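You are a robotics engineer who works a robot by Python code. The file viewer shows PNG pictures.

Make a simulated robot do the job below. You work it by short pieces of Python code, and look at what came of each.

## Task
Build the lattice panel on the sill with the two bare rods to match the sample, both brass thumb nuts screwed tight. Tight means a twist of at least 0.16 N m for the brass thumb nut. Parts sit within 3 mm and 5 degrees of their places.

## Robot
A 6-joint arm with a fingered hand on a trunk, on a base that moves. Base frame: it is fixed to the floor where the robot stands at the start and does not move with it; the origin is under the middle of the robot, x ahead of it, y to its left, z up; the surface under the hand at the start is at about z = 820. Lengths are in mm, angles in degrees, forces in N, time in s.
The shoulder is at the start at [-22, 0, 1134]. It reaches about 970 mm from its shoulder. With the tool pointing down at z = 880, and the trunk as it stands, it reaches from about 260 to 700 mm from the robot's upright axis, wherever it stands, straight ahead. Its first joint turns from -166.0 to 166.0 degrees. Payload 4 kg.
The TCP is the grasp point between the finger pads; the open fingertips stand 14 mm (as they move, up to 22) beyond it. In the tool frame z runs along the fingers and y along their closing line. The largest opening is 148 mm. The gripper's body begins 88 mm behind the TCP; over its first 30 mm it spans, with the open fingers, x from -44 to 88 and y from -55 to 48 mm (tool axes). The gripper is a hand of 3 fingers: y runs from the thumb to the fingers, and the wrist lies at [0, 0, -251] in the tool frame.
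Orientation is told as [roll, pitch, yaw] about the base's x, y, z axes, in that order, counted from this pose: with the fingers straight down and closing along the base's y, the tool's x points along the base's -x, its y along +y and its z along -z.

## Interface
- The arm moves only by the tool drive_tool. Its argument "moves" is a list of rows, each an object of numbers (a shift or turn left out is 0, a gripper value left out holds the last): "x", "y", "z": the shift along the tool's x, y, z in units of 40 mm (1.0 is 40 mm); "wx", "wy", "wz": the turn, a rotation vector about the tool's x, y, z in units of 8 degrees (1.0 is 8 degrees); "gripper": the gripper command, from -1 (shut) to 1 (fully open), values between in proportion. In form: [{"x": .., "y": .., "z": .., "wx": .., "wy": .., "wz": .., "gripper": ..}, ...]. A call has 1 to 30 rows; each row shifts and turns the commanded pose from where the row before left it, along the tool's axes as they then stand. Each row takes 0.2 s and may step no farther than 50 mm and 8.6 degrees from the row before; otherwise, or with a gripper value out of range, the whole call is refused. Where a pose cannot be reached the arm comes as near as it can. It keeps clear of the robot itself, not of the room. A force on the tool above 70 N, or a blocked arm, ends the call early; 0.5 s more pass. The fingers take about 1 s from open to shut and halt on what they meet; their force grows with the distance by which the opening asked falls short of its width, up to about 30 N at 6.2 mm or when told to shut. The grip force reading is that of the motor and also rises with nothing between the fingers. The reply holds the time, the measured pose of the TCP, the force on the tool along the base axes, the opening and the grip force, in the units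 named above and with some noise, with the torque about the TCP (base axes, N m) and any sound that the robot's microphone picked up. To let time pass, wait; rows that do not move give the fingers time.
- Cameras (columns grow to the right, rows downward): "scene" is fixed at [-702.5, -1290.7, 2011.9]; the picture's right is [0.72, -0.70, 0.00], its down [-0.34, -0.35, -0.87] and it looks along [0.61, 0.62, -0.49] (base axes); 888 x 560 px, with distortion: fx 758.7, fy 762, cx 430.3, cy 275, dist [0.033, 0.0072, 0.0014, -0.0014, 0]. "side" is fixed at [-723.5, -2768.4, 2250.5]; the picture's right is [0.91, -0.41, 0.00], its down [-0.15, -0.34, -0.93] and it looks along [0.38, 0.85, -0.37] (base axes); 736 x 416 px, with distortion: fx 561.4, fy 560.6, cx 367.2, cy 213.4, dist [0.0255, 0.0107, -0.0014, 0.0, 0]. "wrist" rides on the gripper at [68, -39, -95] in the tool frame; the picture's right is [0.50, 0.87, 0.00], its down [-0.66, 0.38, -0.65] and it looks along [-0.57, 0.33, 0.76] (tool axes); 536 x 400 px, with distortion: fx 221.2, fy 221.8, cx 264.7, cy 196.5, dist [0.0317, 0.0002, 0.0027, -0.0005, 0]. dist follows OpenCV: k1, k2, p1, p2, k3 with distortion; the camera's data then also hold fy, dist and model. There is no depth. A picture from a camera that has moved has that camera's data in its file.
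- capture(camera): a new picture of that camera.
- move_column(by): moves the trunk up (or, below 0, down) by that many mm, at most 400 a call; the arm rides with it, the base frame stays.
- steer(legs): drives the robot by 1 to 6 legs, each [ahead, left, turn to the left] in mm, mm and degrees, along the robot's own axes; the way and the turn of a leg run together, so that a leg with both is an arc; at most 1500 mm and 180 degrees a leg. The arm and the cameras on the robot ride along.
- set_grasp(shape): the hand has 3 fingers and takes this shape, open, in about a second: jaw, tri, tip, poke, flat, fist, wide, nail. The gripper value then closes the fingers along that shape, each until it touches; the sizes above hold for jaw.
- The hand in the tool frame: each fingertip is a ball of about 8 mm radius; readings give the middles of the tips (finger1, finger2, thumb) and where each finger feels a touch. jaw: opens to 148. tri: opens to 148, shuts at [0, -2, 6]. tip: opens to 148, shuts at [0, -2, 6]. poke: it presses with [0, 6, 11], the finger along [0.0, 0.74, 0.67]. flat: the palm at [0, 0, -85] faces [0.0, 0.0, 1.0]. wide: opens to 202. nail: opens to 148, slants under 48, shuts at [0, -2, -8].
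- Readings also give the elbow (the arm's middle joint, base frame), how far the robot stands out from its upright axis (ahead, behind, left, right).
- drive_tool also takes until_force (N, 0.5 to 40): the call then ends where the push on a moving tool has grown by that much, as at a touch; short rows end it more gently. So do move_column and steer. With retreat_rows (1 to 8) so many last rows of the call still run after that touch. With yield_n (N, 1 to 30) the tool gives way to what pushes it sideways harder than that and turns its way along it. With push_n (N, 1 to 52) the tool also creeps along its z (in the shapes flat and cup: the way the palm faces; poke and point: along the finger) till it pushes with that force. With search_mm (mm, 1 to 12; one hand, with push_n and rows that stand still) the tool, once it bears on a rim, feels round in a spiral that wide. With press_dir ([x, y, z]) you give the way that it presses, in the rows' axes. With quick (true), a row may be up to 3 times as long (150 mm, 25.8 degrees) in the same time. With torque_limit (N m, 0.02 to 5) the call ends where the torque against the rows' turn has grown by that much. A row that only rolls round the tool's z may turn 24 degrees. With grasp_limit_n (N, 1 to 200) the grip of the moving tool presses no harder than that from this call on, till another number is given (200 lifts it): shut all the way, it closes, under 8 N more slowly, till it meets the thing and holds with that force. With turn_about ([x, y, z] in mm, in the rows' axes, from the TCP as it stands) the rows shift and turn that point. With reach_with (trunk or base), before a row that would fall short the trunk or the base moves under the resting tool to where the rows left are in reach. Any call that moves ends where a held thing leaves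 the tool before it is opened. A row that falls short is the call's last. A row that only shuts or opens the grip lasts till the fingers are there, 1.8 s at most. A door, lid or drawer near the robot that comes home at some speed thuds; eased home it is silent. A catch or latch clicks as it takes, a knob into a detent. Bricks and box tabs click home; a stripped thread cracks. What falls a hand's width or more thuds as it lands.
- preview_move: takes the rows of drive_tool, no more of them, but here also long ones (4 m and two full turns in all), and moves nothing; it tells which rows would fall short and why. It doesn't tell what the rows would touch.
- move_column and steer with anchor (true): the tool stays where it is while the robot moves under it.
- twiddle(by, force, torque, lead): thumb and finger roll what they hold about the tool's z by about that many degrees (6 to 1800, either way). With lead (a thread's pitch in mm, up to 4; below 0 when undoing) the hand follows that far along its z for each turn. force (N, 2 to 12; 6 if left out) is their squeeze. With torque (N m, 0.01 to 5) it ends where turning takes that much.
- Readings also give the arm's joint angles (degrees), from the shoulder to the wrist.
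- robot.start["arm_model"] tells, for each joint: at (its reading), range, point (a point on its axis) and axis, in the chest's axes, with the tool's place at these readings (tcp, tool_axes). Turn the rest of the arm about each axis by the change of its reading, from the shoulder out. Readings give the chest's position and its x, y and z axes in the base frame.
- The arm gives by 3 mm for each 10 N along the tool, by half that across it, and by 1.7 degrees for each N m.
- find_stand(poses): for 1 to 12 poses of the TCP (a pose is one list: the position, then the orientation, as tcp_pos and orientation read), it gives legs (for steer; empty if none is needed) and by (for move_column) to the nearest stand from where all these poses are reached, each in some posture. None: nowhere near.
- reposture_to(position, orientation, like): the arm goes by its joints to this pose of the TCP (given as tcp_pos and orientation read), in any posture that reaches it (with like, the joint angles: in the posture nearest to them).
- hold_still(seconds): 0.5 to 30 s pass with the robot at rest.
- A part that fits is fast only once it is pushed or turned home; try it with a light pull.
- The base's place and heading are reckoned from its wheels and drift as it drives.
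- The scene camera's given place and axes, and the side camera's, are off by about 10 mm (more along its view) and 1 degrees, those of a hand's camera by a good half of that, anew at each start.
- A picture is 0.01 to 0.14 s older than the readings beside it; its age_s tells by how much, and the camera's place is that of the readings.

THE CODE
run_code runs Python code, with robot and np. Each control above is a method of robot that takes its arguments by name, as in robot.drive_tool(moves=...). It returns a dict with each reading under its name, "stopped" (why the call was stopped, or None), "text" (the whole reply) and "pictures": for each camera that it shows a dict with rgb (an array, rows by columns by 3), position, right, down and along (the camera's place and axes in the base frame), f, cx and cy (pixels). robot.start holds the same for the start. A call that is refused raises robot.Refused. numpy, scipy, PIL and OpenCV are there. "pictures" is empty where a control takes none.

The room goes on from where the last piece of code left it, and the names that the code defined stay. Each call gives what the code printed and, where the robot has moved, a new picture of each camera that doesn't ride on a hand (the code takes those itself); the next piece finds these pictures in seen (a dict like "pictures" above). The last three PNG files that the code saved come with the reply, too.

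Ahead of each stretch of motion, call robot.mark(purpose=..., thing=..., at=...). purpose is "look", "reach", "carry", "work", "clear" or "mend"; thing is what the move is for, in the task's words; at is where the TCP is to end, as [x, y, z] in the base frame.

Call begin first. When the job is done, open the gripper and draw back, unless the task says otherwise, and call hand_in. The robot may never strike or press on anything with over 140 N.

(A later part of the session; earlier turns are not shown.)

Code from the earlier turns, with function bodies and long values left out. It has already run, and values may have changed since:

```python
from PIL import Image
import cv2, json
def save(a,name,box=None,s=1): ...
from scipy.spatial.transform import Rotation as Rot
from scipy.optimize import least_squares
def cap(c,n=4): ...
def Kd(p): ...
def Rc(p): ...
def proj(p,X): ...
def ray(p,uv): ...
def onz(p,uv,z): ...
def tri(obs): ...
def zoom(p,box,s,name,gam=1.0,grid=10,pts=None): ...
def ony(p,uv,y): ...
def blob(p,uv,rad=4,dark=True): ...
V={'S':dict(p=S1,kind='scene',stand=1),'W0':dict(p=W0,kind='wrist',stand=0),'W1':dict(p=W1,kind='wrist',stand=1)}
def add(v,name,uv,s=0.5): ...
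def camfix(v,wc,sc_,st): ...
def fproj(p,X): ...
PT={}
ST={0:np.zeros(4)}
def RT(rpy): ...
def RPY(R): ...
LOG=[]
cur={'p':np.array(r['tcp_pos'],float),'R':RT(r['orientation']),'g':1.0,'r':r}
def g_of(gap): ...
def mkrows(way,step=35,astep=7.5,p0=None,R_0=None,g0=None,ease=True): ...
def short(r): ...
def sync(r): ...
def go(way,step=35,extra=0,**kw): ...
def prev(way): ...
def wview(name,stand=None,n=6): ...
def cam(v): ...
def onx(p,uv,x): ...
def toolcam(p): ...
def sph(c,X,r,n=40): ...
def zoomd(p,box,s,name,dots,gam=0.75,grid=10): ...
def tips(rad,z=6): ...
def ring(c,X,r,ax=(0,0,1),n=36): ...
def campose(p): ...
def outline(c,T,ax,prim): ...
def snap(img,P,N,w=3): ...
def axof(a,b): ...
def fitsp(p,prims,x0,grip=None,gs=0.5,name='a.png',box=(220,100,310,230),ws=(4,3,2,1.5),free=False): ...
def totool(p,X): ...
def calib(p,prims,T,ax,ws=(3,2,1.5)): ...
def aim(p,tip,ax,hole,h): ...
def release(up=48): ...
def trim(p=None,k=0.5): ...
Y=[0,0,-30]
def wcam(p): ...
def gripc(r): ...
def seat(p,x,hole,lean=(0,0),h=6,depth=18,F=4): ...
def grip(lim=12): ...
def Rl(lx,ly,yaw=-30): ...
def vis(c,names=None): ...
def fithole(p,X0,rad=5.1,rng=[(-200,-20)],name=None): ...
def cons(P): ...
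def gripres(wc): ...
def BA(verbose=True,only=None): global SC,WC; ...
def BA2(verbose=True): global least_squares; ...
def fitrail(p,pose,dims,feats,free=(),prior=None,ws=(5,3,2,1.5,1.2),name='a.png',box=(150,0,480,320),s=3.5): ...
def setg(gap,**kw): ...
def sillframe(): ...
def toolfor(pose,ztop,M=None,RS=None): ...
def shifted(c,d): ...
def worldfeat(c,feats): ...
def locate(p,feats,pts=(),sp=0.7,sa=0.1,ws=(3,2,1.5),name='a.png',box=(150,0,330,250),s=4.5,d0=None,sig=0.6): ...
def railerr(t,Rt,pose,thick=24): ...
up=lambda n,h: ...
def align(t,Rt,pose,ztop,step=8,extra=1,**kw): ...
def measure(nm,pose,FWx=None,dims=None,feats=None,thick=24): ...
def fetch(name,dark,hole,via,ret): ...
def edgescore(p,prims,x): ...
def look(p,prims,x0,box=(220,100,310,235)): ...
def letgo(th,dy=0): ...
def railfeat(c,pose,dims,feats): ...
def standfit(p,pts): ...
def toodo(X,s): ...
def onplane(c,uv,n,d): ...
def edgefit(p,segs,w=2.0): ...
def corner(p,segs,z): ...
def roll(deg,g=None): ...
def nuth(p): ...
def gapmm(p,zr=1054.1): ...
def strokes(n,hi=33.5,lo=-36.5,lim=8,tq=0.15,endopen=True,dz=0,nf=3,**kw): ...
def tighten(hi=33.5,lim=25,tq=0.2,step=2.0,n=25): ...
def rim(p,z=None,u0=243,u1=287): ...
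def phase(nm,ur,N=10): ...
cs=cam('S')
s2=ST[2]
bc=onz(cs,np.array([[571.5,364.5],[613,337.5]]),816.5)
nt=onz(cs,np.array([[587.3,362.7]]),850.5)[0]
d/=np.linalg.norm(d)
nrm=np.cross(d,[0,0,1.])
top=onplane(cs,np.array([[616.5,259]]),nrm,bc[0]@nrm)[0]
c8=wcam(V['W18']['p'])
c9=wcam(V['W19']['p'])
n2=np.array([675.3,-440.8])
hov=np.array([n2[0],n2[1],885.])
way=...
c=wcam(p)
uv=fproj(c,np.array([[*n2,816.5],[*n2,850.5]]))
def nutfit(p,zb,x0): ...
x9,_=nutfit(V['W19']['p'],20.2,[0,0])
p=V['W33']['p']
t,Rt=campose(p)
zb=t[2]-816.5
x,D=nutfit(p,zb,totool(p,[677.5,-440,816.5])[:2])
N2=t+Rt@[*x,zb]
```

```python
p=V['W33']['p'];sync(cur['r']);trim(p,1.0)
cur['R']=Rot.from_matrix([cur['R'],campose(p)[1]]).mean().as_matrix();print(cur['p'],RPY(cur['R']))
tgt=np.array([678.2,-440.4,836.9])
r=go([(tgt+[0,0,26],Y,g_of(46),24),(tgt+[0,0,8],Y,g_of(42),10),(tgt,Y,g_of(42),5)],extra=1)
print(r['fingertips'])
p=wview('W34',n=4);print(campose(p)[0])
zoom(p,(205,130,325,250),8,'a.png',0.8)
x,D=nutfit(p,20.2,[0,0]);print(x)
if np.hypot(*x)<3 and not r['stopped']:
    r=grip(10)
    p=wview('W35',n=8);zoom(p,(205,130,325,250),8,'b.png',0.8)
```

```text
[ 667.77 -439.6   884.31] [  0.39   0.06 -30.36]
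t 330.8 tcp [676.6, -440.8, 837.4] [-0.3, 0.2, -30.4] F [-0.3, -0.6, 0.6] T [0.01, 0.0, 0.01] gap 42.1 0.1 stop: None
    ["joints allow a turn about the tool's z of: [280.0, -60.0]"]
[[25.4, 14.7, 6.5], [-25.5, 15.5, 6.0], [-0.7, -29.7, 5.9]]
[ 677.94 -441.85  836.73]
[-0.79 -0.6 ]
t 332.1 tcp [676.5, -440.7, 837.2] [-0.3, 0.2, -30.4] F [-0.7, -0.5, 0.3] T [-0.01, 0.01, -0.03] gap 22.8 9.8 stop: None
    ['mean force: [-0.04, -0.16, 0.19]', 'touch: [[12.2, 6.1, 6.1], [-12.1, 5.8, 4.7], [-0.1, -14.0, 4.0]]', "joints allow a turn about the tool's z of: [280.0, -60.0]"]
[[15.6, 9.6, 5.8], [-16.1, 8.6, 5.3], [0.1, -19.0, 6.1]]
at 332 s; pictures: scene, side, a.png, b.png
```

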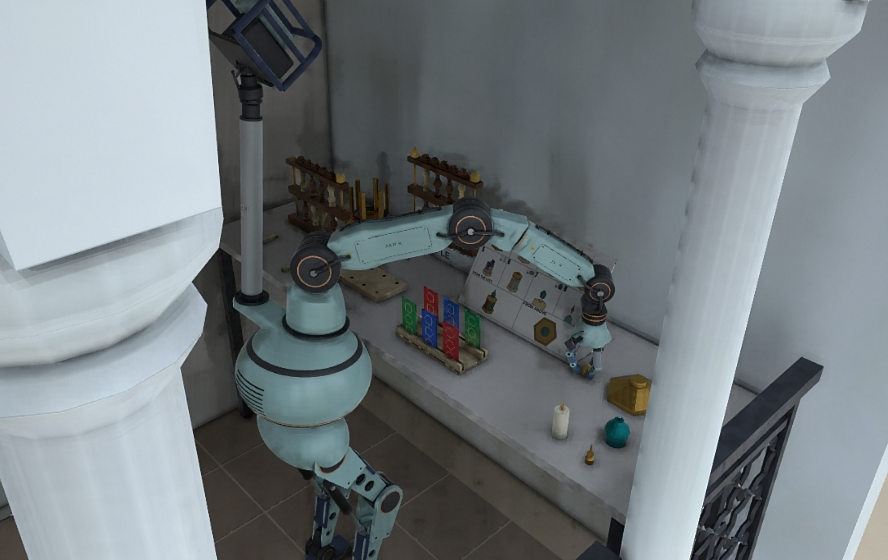

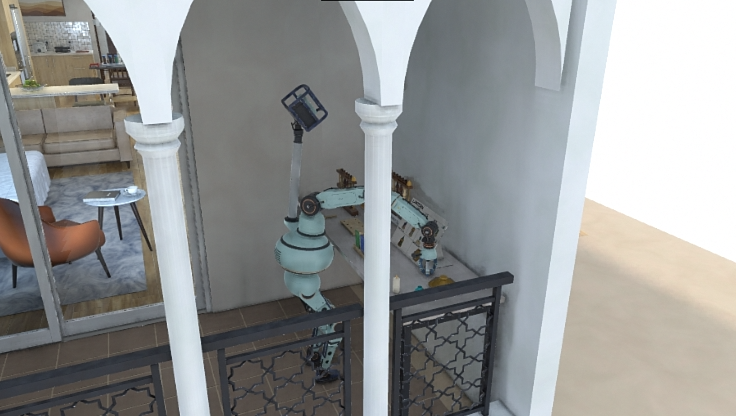

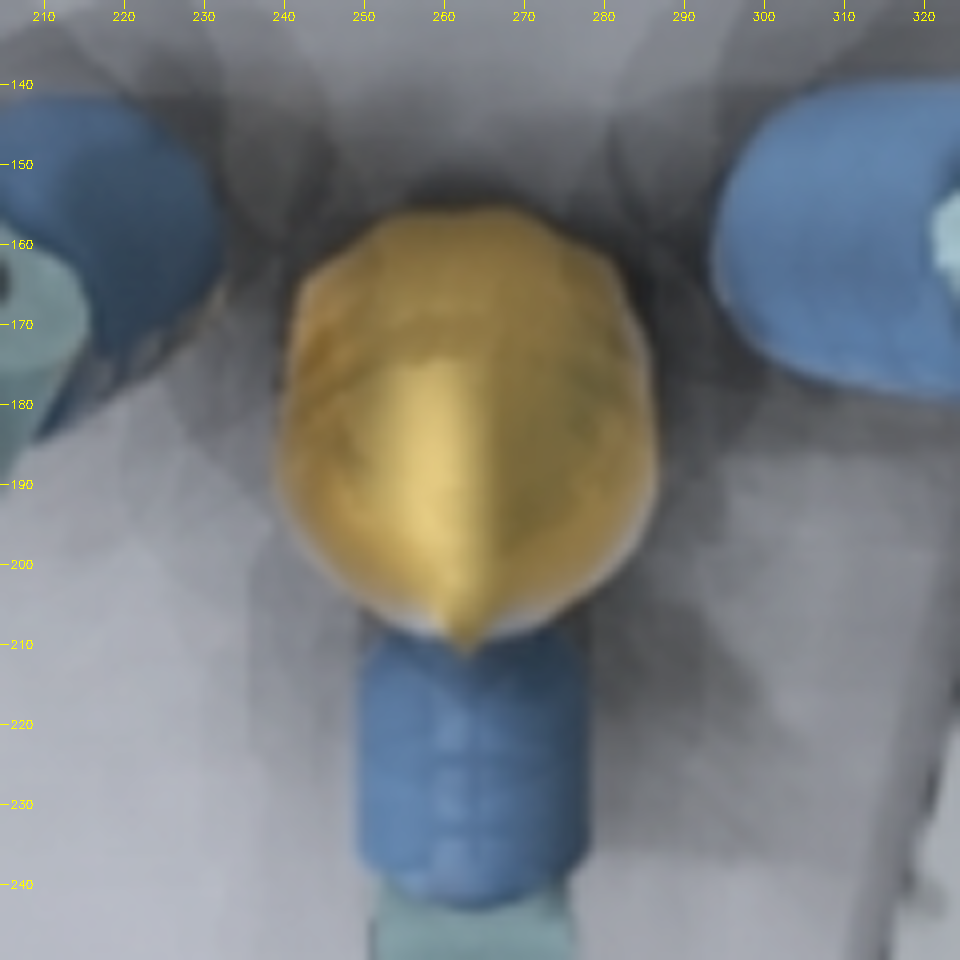

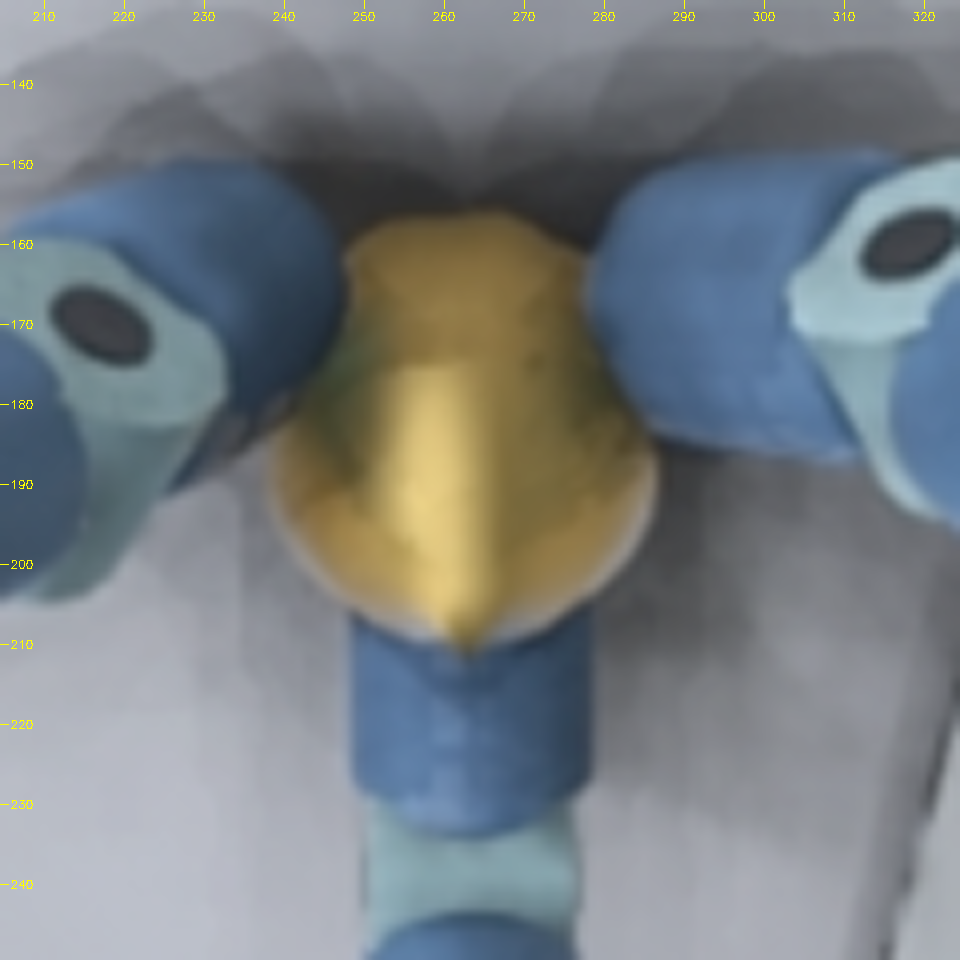

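```python
rL=toodo(PT['rodL_base'],ST[2]);print(rL)
YL=[0,0,-61]
trim(V['W35']['p'],1.0);cur['R']=RT([-0.2,0.15,-30.35])
p0=cur['p'].copy()
way=[(p0+[0,0,16],None,None,8),((672,-437,905),Y,None,28),((655,-385,995),[0,0,-32],None,42),((640,-230,1068),[0,0,-38],None,48),((642,60,1130),[0,0,-48],None,49),((652,400,1158),[0,0,-59],None,49),((656,480,1160),[0,0,-61],None,41),((657,499,1160),YL,None,20)]
print(len(mkrows(way)[0]))
robot.mark(purpose='carry',thing='brass thumb nut',at=[659,796,1085])
r=go(way)
print(r['fingertips'])
if not r['stopped'] and r['finger_gap']>18:
    r=robot.steer(legs=[[0,296,0]]);LOG.append(r);sync(r);print(r['text'])
STAND=3
p=wview('W36',n=8);print(campose(p)[0])
c=wcam(p)
uv=fproj(c,np.array([[rL[0],rL[1],1067.6],[rL[0],rL[1],1054.1]]));print(uv)
Image.fromarray(cv2.resize(p['rgb'],None,fx=2,fy=2,interpolation=cv2.INTER_CUBIC)).save('a.png')
zoom(p,(205,90,325,220),8,'b.png',0.7,pts=uv)
```

```text
[659.44 795.55 845.75]
28
t 338.1 tcp [652.1, 500.3, 1157.8] [-0.2, -0.2, -60.8] F [-0.3, 0.5, -1.3] T [-0.02, -0.02, -0.03] gap 22.7 10.2 stop: None
    ['touch: [[10.8, 5.4, 5.7], [-12.9, 5.7, 5.3], [0.1, -14.3, 4.3]]', "joints allow a turn about the tool's z of: [150.0, -190.0]"]
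[[15.6, 9.6, 5.8], [-17.2, 8.9, 5.2], [-0.5, -19.1, 4.4]]
t: 341.1
tcp_pos: [649.3, 799.3, 1158.0]
orientation: [-0.1, 0.0, -60.5]
wrist_force: [0.0, -0.2, -0.7]
torque: [-0.03, -0.01, -0.03]
finger_gap: 22.5
finger_force: 10.1
shape: tip
fingertips: [[15.6, 9.6, 5.8], [-16.4, 8.9, 6.0], [-0.5, -19.1, 4.4]]
touch: [[10.9, 5.2, 4.5], [-13.0, 6.0, 5.3], [-0.3, -13.4, 5.6]]
joint angles: [-48.4, 40.9, 0.0, 43.8, -5.4, 90.7, 19.0]
elbow: [416.9, 542.2, 1368.6]
trunk travel left (down, up): [-282.0, 34.0]
robot x, y, heading: [229.9, 334.9, 0.2]
stands out: [480.0, 272.0, 524.0, 260.0]
chest position: [175.7, 337.3, 1137.5]
chest axes: [[0.9923, 0.0039, -0.1237], [-0.004, 1.0, -0.0009], [0.1237, 0.0014, 0.9923]]
[ 649.99  798.27 1156.93]
[[266.61 138.18]
 [266.47 131.63]]
at 341 s; pictures: scene, side, a.png, b.png
```

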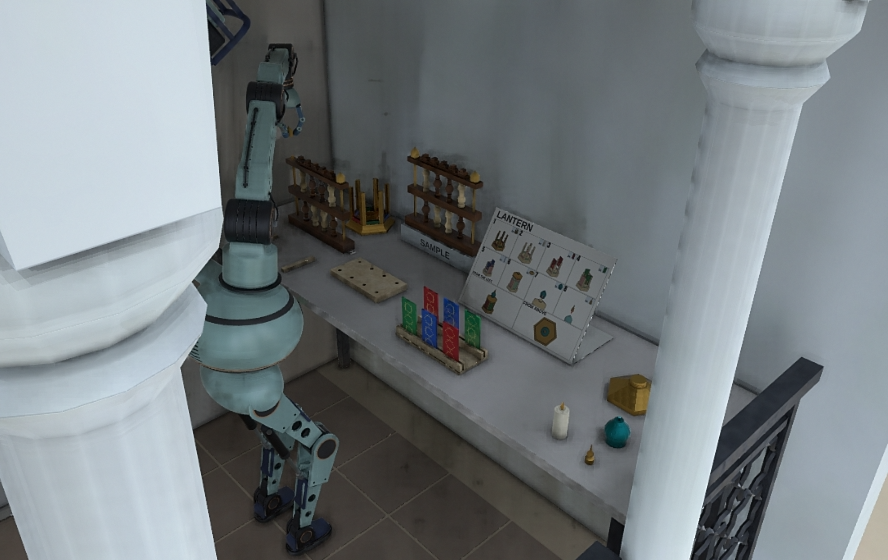

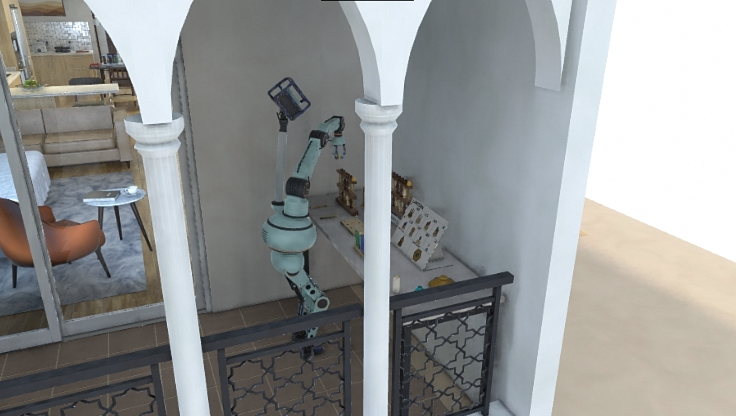

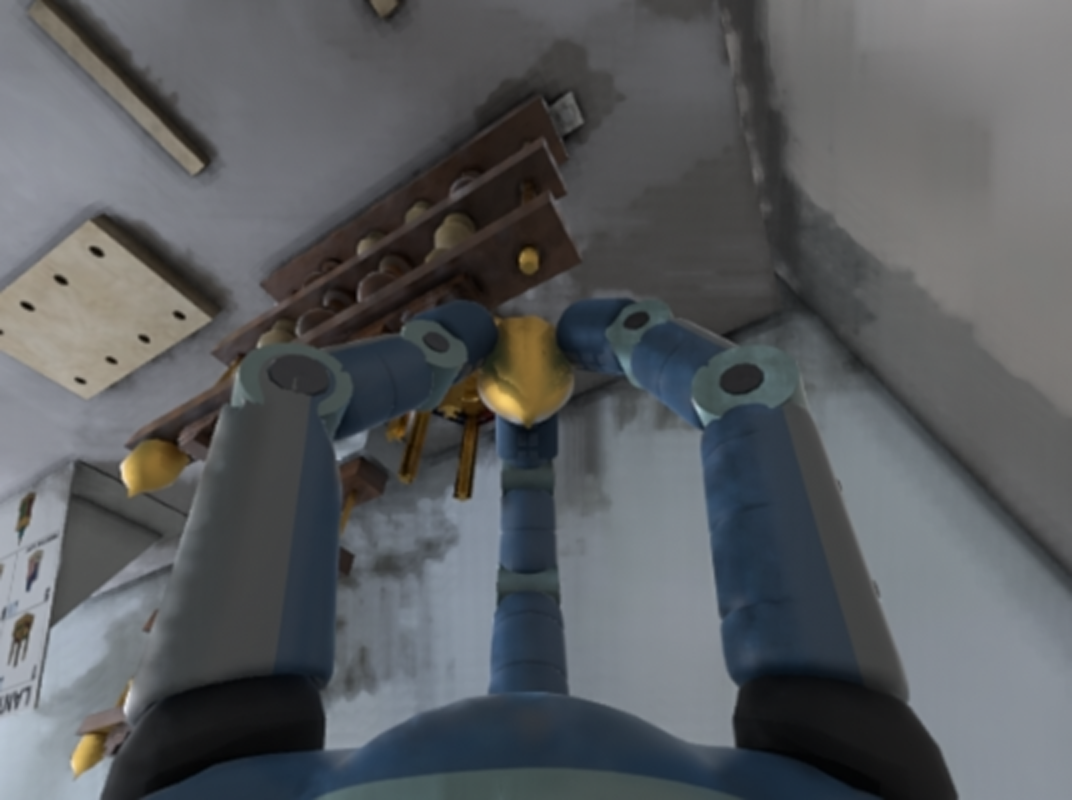

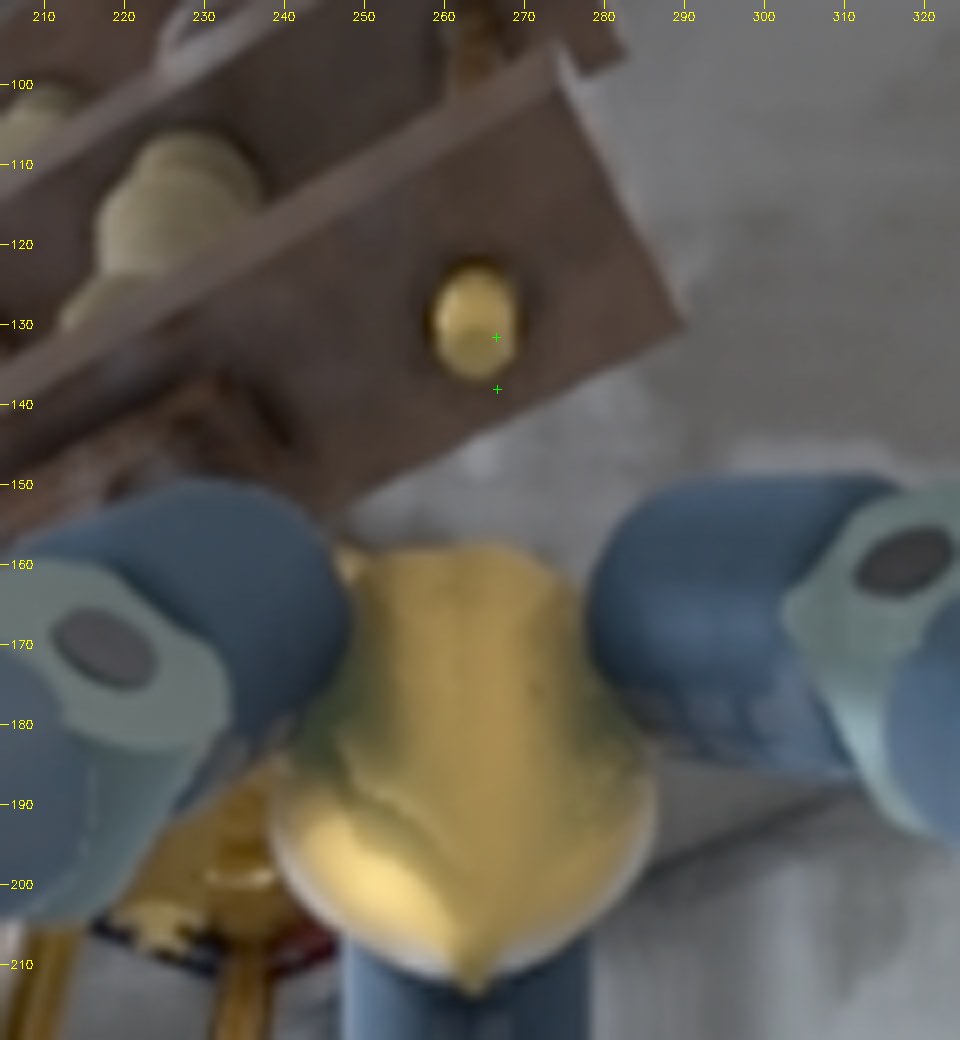

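```python
p=V['W36']['p']
a=[]
for nm in ('W35','W36'):
    zoom(V[nm]['p'],(232,148,294,220),10,'t.png',0.8);a.append(np.array(Image.open('t.png')))
Image.fromarray(np.hstack(a)).save('a.png')
zoom(p,(250,116,280,146),26,'b.png',0.8)
X=onz(wcam(p),np.array([[264.0,133.2]]),1067.6)[0];print(X,totool(p,X))
def nutpose(p,tip,zb=20.4,name=None):
    c=toolcam(p);img=p['rgb'].astype(float);x=np.array([-0.8,-0.3,0,0.]);
    prims=[('c',0,13.9,[(238,302)]),('c',18.3,14.1,[(-5,70),(110,185)])]
    def ax(x): a=np.array([x[2],x[3],-1.]);return a/np.linalg.norm(a)
    for w in (3,2,1.5):
        E=[]
        for pr in prims:
            P,N=outline(c,[*x[:2],zb],ax(x),pr);Q,ok=snap(img,P,N,w);E.append((Q,N,ok))
        def res(x):
            r=[((outline(c,[*x[:2],zb],ax(x),pr)[0]-Q)*N).sum(1)*ok for pr,(Q,N,ok) in zip(prims,E)]
            r.append((fproj(c,np.array([*x[:2],zb])+34*ax(x))[0]-tip)*[4,1.5])
            return np.concatenate(r)
        x=least_squares(res,x,loss='soft_l1',f_scale=0.5).x
    if name: zoomd(p,(232,148,294,220),12,name,np.vstack([outline(c,[*x[:2],zb],ax(x),pr)[0] for pr in prims]))
    return np.r_[x[:2],np.degrees(x[2:])]
print('W34',nutpose(V['W34']['p'],[262.7,211.8]))
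print('W35',nutpose(V['W35']['p'],[262.7,212.0]))
print('W36',nutpose(p,[263.7,214],name='c.png'))
print('W23 first nut',nutpose(V['W23']['p'],[265.2,213]),'W19',nutpose(V['W19']['p'],[264.3,213]))
```

```text
[ 654.15  795.95 1067.6 ] [-3.82  2.59 89.34]
W34 [-1.06 -1.52  0.94  1.73]
W35 [-0.82 -0.89  0.39  0.75]
W36 [-1.66 -0.94 -0.02  2.92]
W23 first nut [ 0.44  0.73 -1.76  0.6 ] W19 [ 0.3  -0.06 -2.01  1.28]
at 341 s; pictures: a.png, b.png, c.png
```

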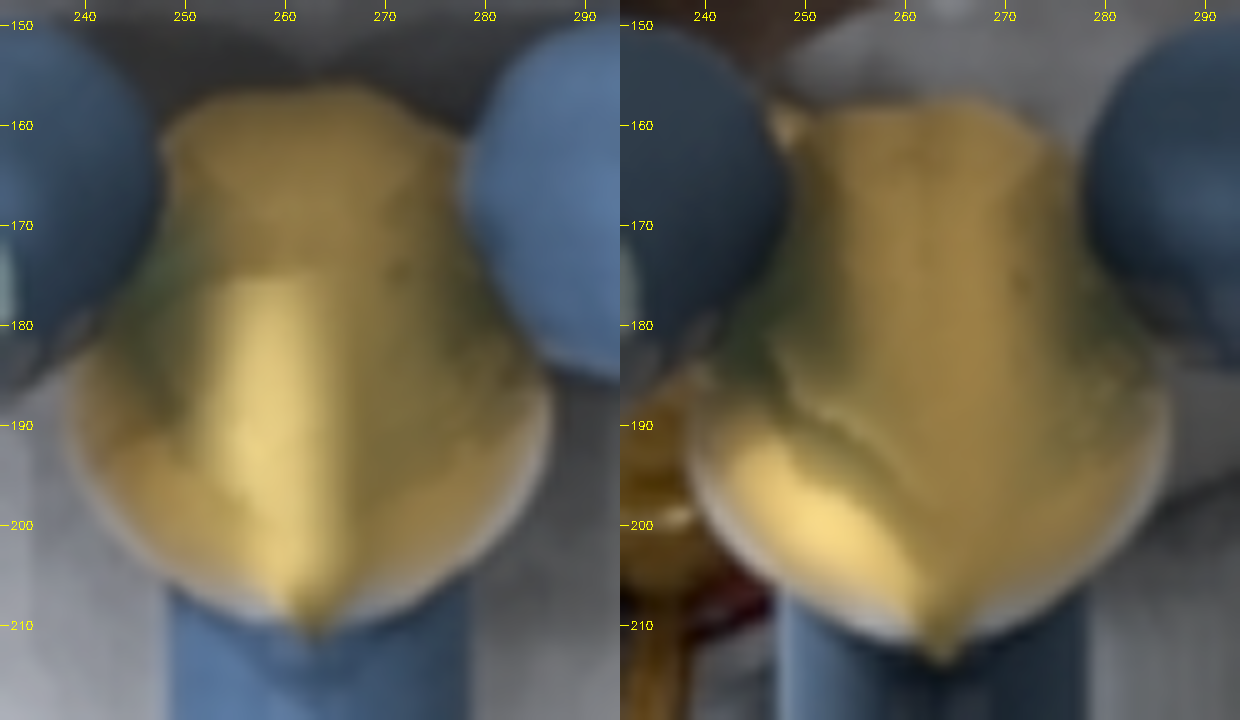

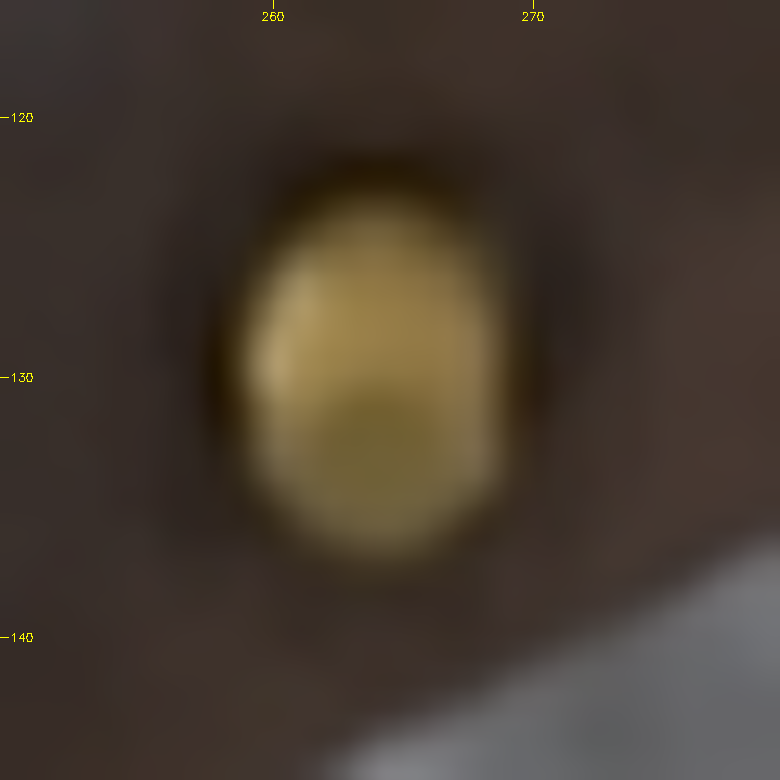

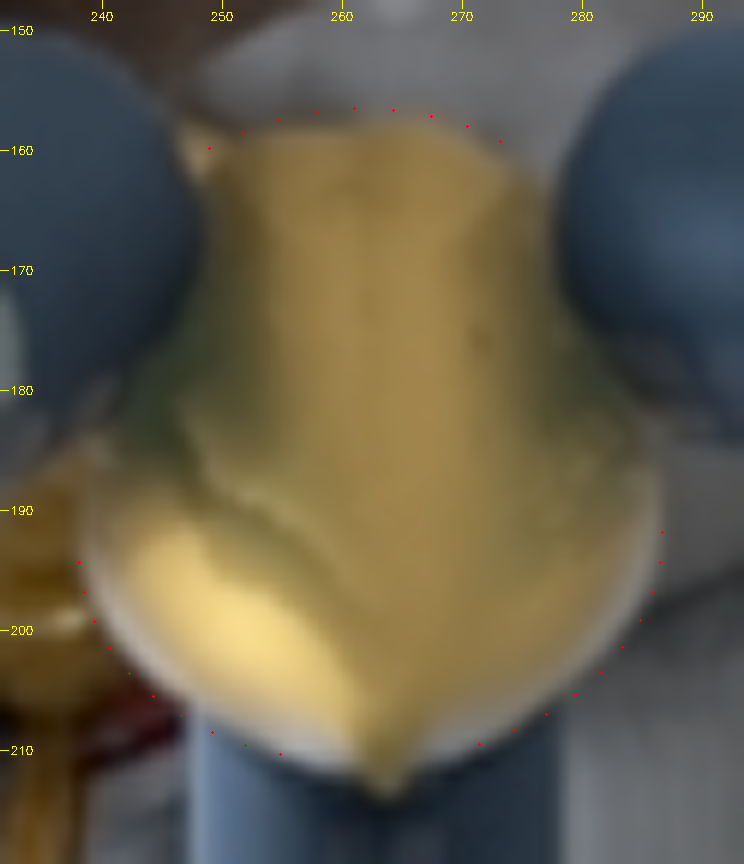

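```python
p=V['W36']['p'];sync(cur['r']);trim(p,1.0)
cur['R']=Rot.from_matrix([cur['R'],campose(p)[1]]).mean().as_matrix();print(cur['p'],RPY(cur['R']))
NB=np.array([-1.7,-0.9])
Xr=onz(wcam(p),np.array([[264.0,133.2]]),1067.6)[0]
def railcorner(p,segs,yawr=1.2):
    W=corner(p,segs,1054.1)
    e=np.array([np.sin(np.radians(yawr)),np.cos(np.radians(yawr)),0]);f=np.array([e[1],-e[0],0])
    Cc=e*(W[0].mean(0)@e)+f*(W[1].mean(0)@f);Cc[2]=1054.1
    print('long edge dir',np.degrees(np.arctan2(*(W[1][0]-W[1][1])[:2])).round(2));return Cc
Cc=railcorner(p,[((276.5,103.5),(288.5,126.5)),((271,101.5),(212,136.5))]);offL=Xr-Cc;print(Cc,offL)
t,Rt=campose(p);d=Xr-(t+Rt@[*NB,20.4]);print(d)
A=cur['p']+[d[0],d[1],0];A[2]=1096
r=go([(A+[0,0,32],YL,None,30),(A+[0,0,10],YL,None,22),(A,YL,None,10)],extra=1)
p=wview('W37',n=8);print(campose(p)[0])
uv=fproj(wcam(p),np.array([Cc,Cc+[0.3,14,0],Cc+[-0.6,-30,0],Cc+[14,0,0]]));print(uv)
zoom(p,(205,100,325,220),8,'b.png',0.6,pts=uv[[0,2,3]])
```

```text
[ 649.65  798.79 1157.46] [ -0.08  -0.08 -60.54]
[[[276.5, 103.5], [288.4, 126.5]], [[271.3, 102.0], [212.1, 136.7]]]
long edge dir 0.83
[ 638.58  816.17 1054.1 ] [ 15.57 -20.22  13.5 ]
[  4.1   -0.34 -68.93]
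t 342.0 tcp [654.4, 794.8, 1097.7] [-0.2, -0.1, -61.1] F [-0.3, 0.6, -2.1] T [0.01, -0.01, 0.0] gap 22.5 9.6 stop: None
    ['touch: [[10.3, 5.8, 5.3], [-13.1, 5.8, 5.9], [0.2, -12.4, 5.0]]', "joints allow a turn about the tool's z of: [150.0, -190.0]"]
[ 654.55  795.82 1097.41]
[[278.21 122.37]
 [298.18 111.44]
 [239.56 143.51]
 [288.05 139.61]]
at 342 s; pictures: scene, side, b.png
```

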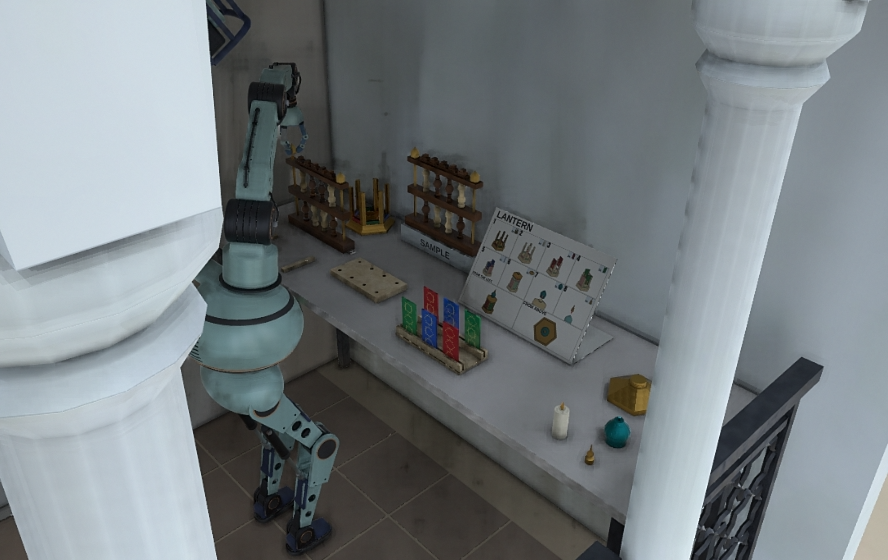

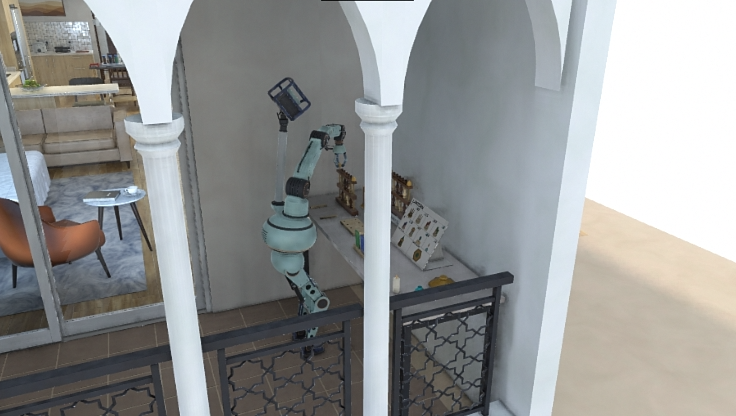

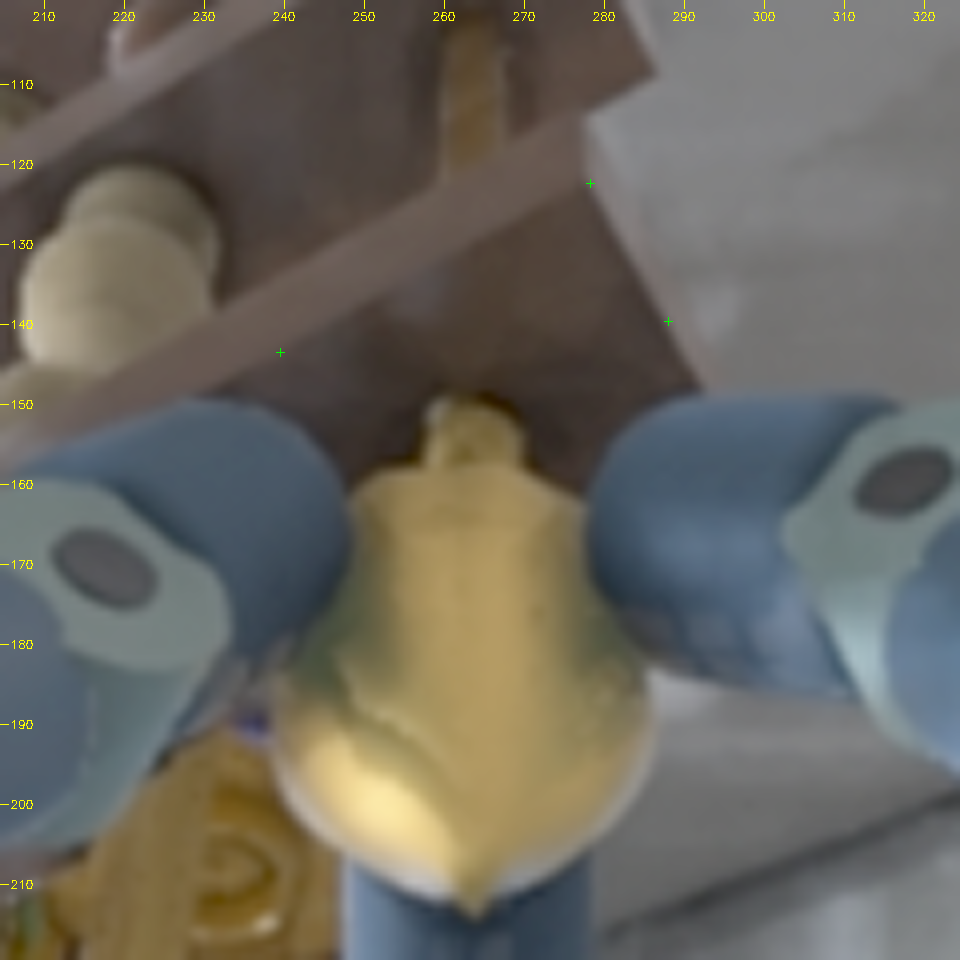

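```python
p=V['W37']['p']
C2=railcorner(p,[((279.5,125.5),(291,146)),((275,123.5),(232,147))]);print(C2,totool(p,C2+offL))
t,Rt=campose(p);c=toolcam(p);zt=t[2]-1054.1
P=onz(c,np.array([[263.8,149.2]]),zt)[0];print('foot',P[:2]-4.0*np.array([0.866,-0.5]))
p1=V['W36']['p'];P1=onz(wcam(p1),np.array([[264.0,122.9]]),1054.1)[0];dd=Xr-wcam(p1)['position'];dd[2]=0;dd/=np.linalg.norm(dd);print('foot vs tip earlier',P1+4*dd-Xr)
print(nutpose(p,[263.8,214.2]))
```

```text
[[[279.8, 125.3], [291.1, 145.9]], [[275.0, 123.5], [232.2, 147.4]]]
long edge dir 0.62
[ 638.37  816.23 1054.1 ] [ 0.58 -0.4  29.81]
foot [ 0.87 -0.45]
foot vs tip earlier [  0.26  -0.13 -13.5 ]
[-1.56 -0.93 -0.37  3.1 ]
at 342 s; pictures: none, as the robot has not moved
```

```python
trim(V['W37']['p'],1.0)
B=cur['p']+[-0.55,2.15,-4]
r=go([(B,None,None,3)],extra=1)
p=wview('W38',n=8);print(campose(p)[0])
uv=fproj(wcam(p),np.array([C2+[2.5,0,0],C2+[18,-0.3,0],C2+[0,-3,0],C2+[-0.6,-33,0]]))
C3=railcorner(p,[(uv[0],uv[1]),(uv[2],uv[3])]);print(C3,totool(p,C3+offL))
zoom(p,(205,100,325,220),8,'b.png',0.6)
```

```text
t 342.9 tcp [653.3, 798.9, 1093.7] [-0.2, -0.1, -61.1] F [-0.1, 0.2, -0.2] T [-0.02, 0.03, 0.03] gap 22.5 10.4 stop: None
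    ['touch: [[11.2, 5.2, 5.2], [-13.4, 6.6, 5.1], [0.4, -13.2, 4.7]]', "joints allow a turn about the tool's z of: [150.0, -190.0]"]
[ 653.84  798.15 1092.03]
[[[276.8, 132.1], [287.4, 150.9]], [[271.6, 130.5], [232.9, 151.3]]]
long edge dir 1.19
[ 638.26  815.58 1054.1 ] [-2.35 -1.29 24.44]
at 343 s; pictures: scene, side, b.png
```

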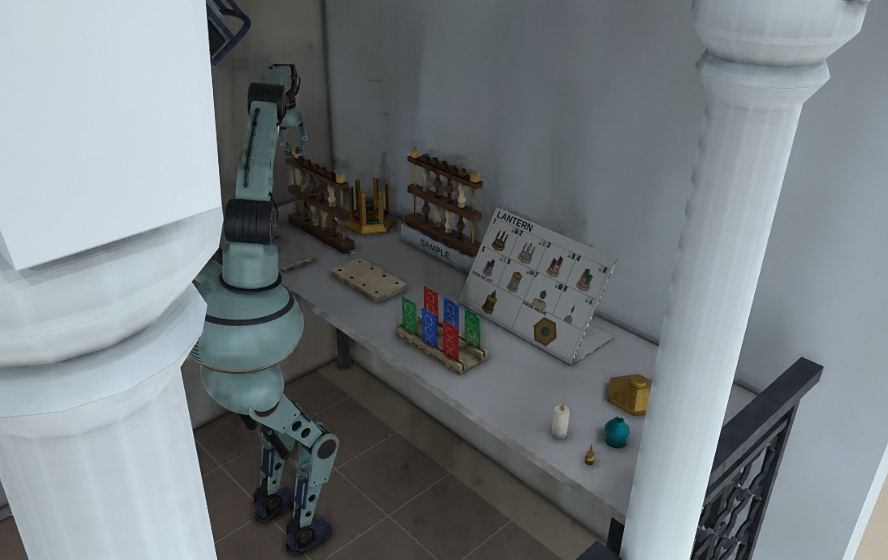

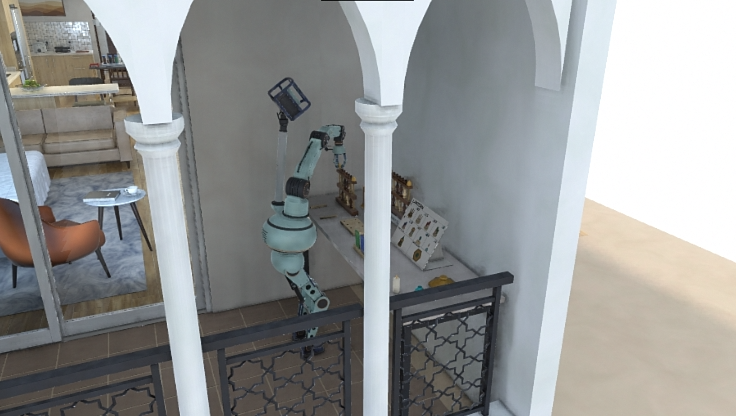

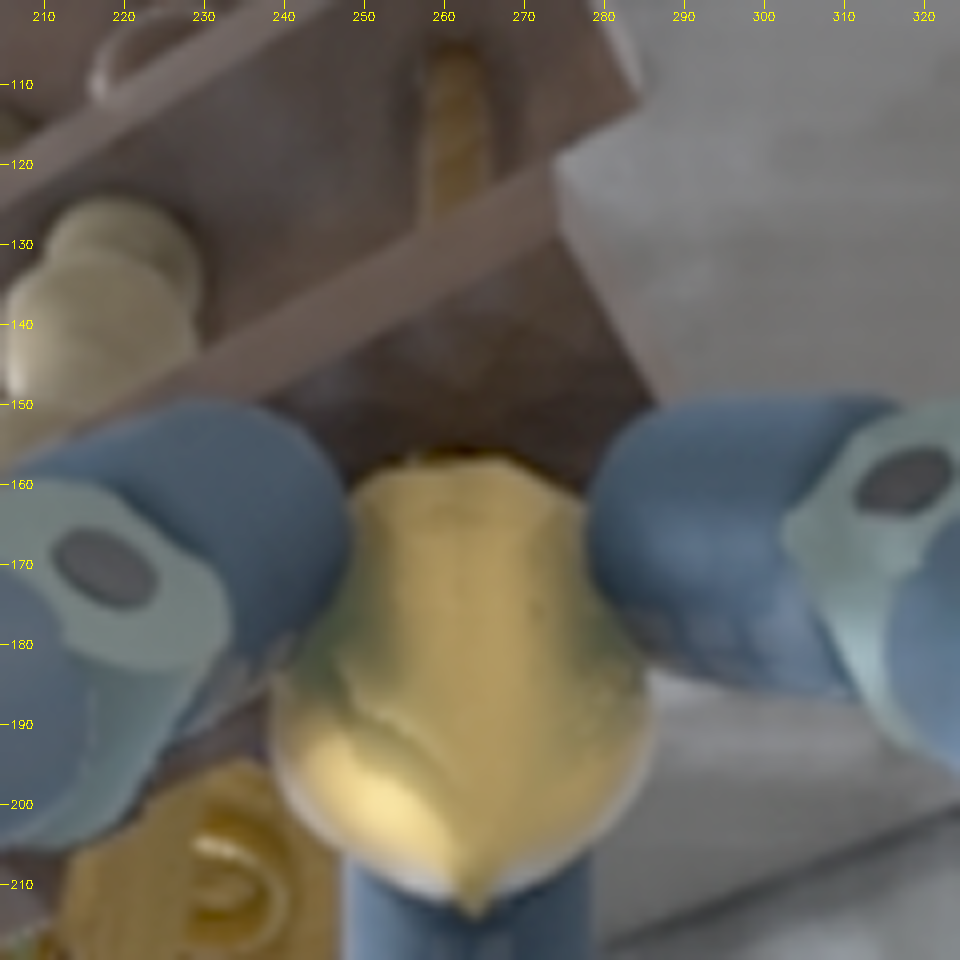

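```python
B=cur['p']+[0.2,-0.8,-2];C=B.copy();C[2]=1077
r=go([(B,None,None,3),(C,None,None,2)],extra=2,until_force=3)
print(r['fingertips'])
p=wview('W39',n=8);print(campose(p)[0])
uv=fproj(wcam(p),np.array([C3+[2.5,0,0],C3+[11,-0.2,0],C3+[0,-3,0],C3+[-0.4,-22,0]]))
C4=railcorner(p,[(uv[0],uv[1]),(uv[2],uv[3])]);print(C4,totool(p,C4+offL))
zoom(p,(205,100,325,220),8,'b.png',0.6)
```

```text
t 344.4 tcp [654.0, 797.2, 1087.1] [-0.2, -0.1, -61.1] F [0.6, -0.3, -1.8] T [-0.01, -0.02, -0.01] gap 22.2 9.9 stop: stopped in row 5: the force on the tool changed by as much as was asked; the commanded pose now lies on the row's line, as far along as the tool got
    ['touch: [[11.1, 7.0, 5.2], [-12.1, 7.3, 5.2], [0.4, -12.2, 5.3]]', "joints allow a turn about the tool's z of: [150.0, -190.0]", "stopped in row 5: the force on the tool changed by as much as was asked; the commanded pose now lies on the row's line, as far along as the tool got"]
[[15.6, 9.6, 5.8], [-15.2, 11.0, 6.2], [-0.6, -19.6, 5.8]]
[ 653.63  798.3  1088.64]
[[[277.5, 134.2], [283.5, 144.9]], [[271.3, 134.7], [245.9, 148.4]]]
long edge dir 0.86
[ 639.13  816.07 1054.1 ] [-2.57 -0.24 21.05]
at 344 s; pictures: scene, side, b.png
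```

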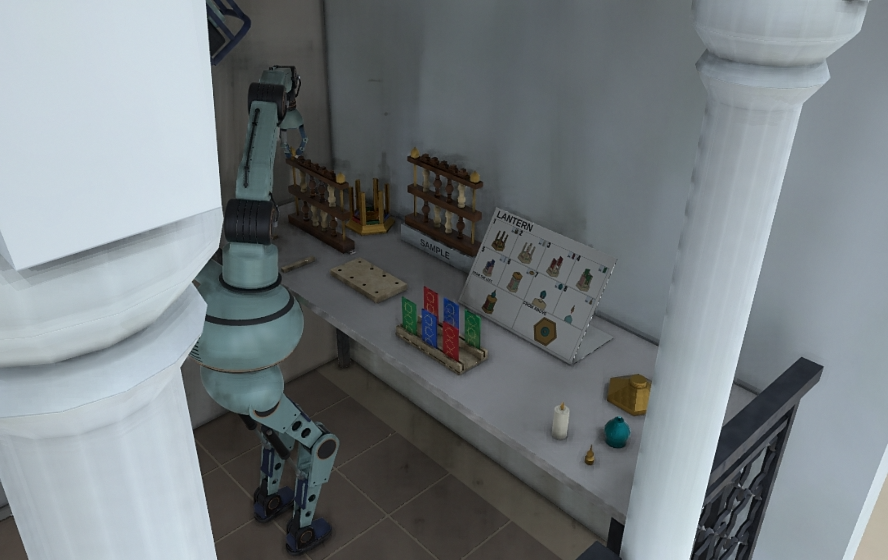

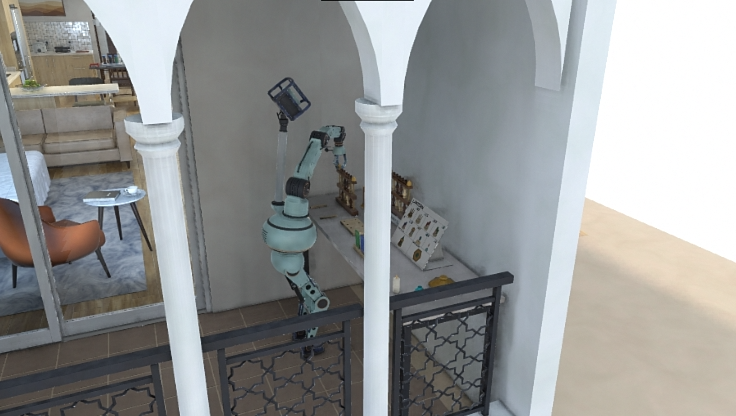

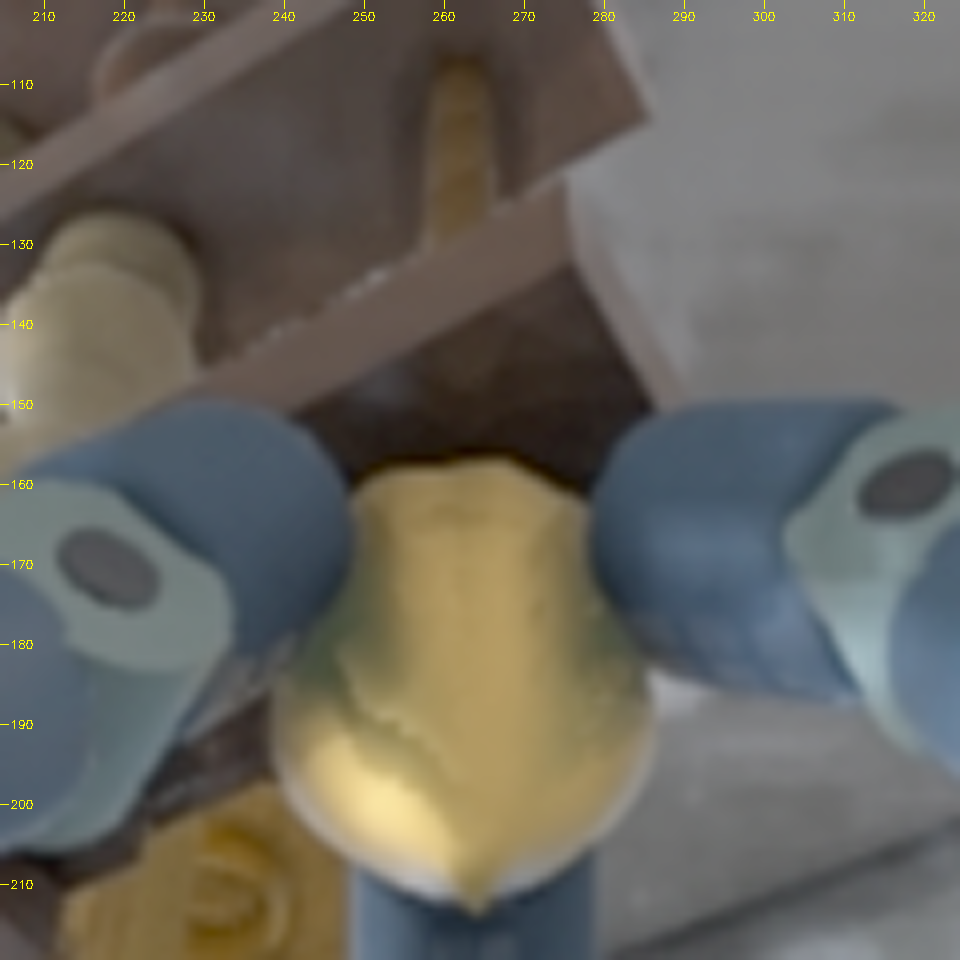

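```python
C=cur['p']+[0.4,-0.4,0];C[2]=1077
r=go([(C,None,None,2)],extra=2,until_force=4)
print(r['fingertips'])
p=wview('W40',n=8);print(campose(p)[0])
zoom(p,(205,100,325,220),8,'b.png',0.6)
```

```text
t 346.3 tcp [653.7, 796.5, 1081.3] [-0.1, 0.0, -61.1] F [-0.4, 1.2, 0.9] T [0.05, 0.01, 0.02] gap 22.1 10.0 stop: stopped in row 7: the force on the tool changed by as much as was asked; the commanded pose now lies on the row's line, as far along as the tool got
    ['touch: [[11.7, 5.6, 4.7], [-13.1, 6.7, 4.3], [-0.6, -13.6, 5.3]]', "joints allow a turn about the tool's z of: [150.0, -190.0]", "stopped in row 7: the force on the tool changed by as much as was asked; the commanded pose now lies on the row's line, as far along as the tool got"]
[[15.2, 8.8, 4.9], [-15.8, 9.9, 5.9], [-0.6, -19.6, 5.8]]
[ 654.82  797.27 1080.63]
at 346 s; pictures: scene, side, b.png
```

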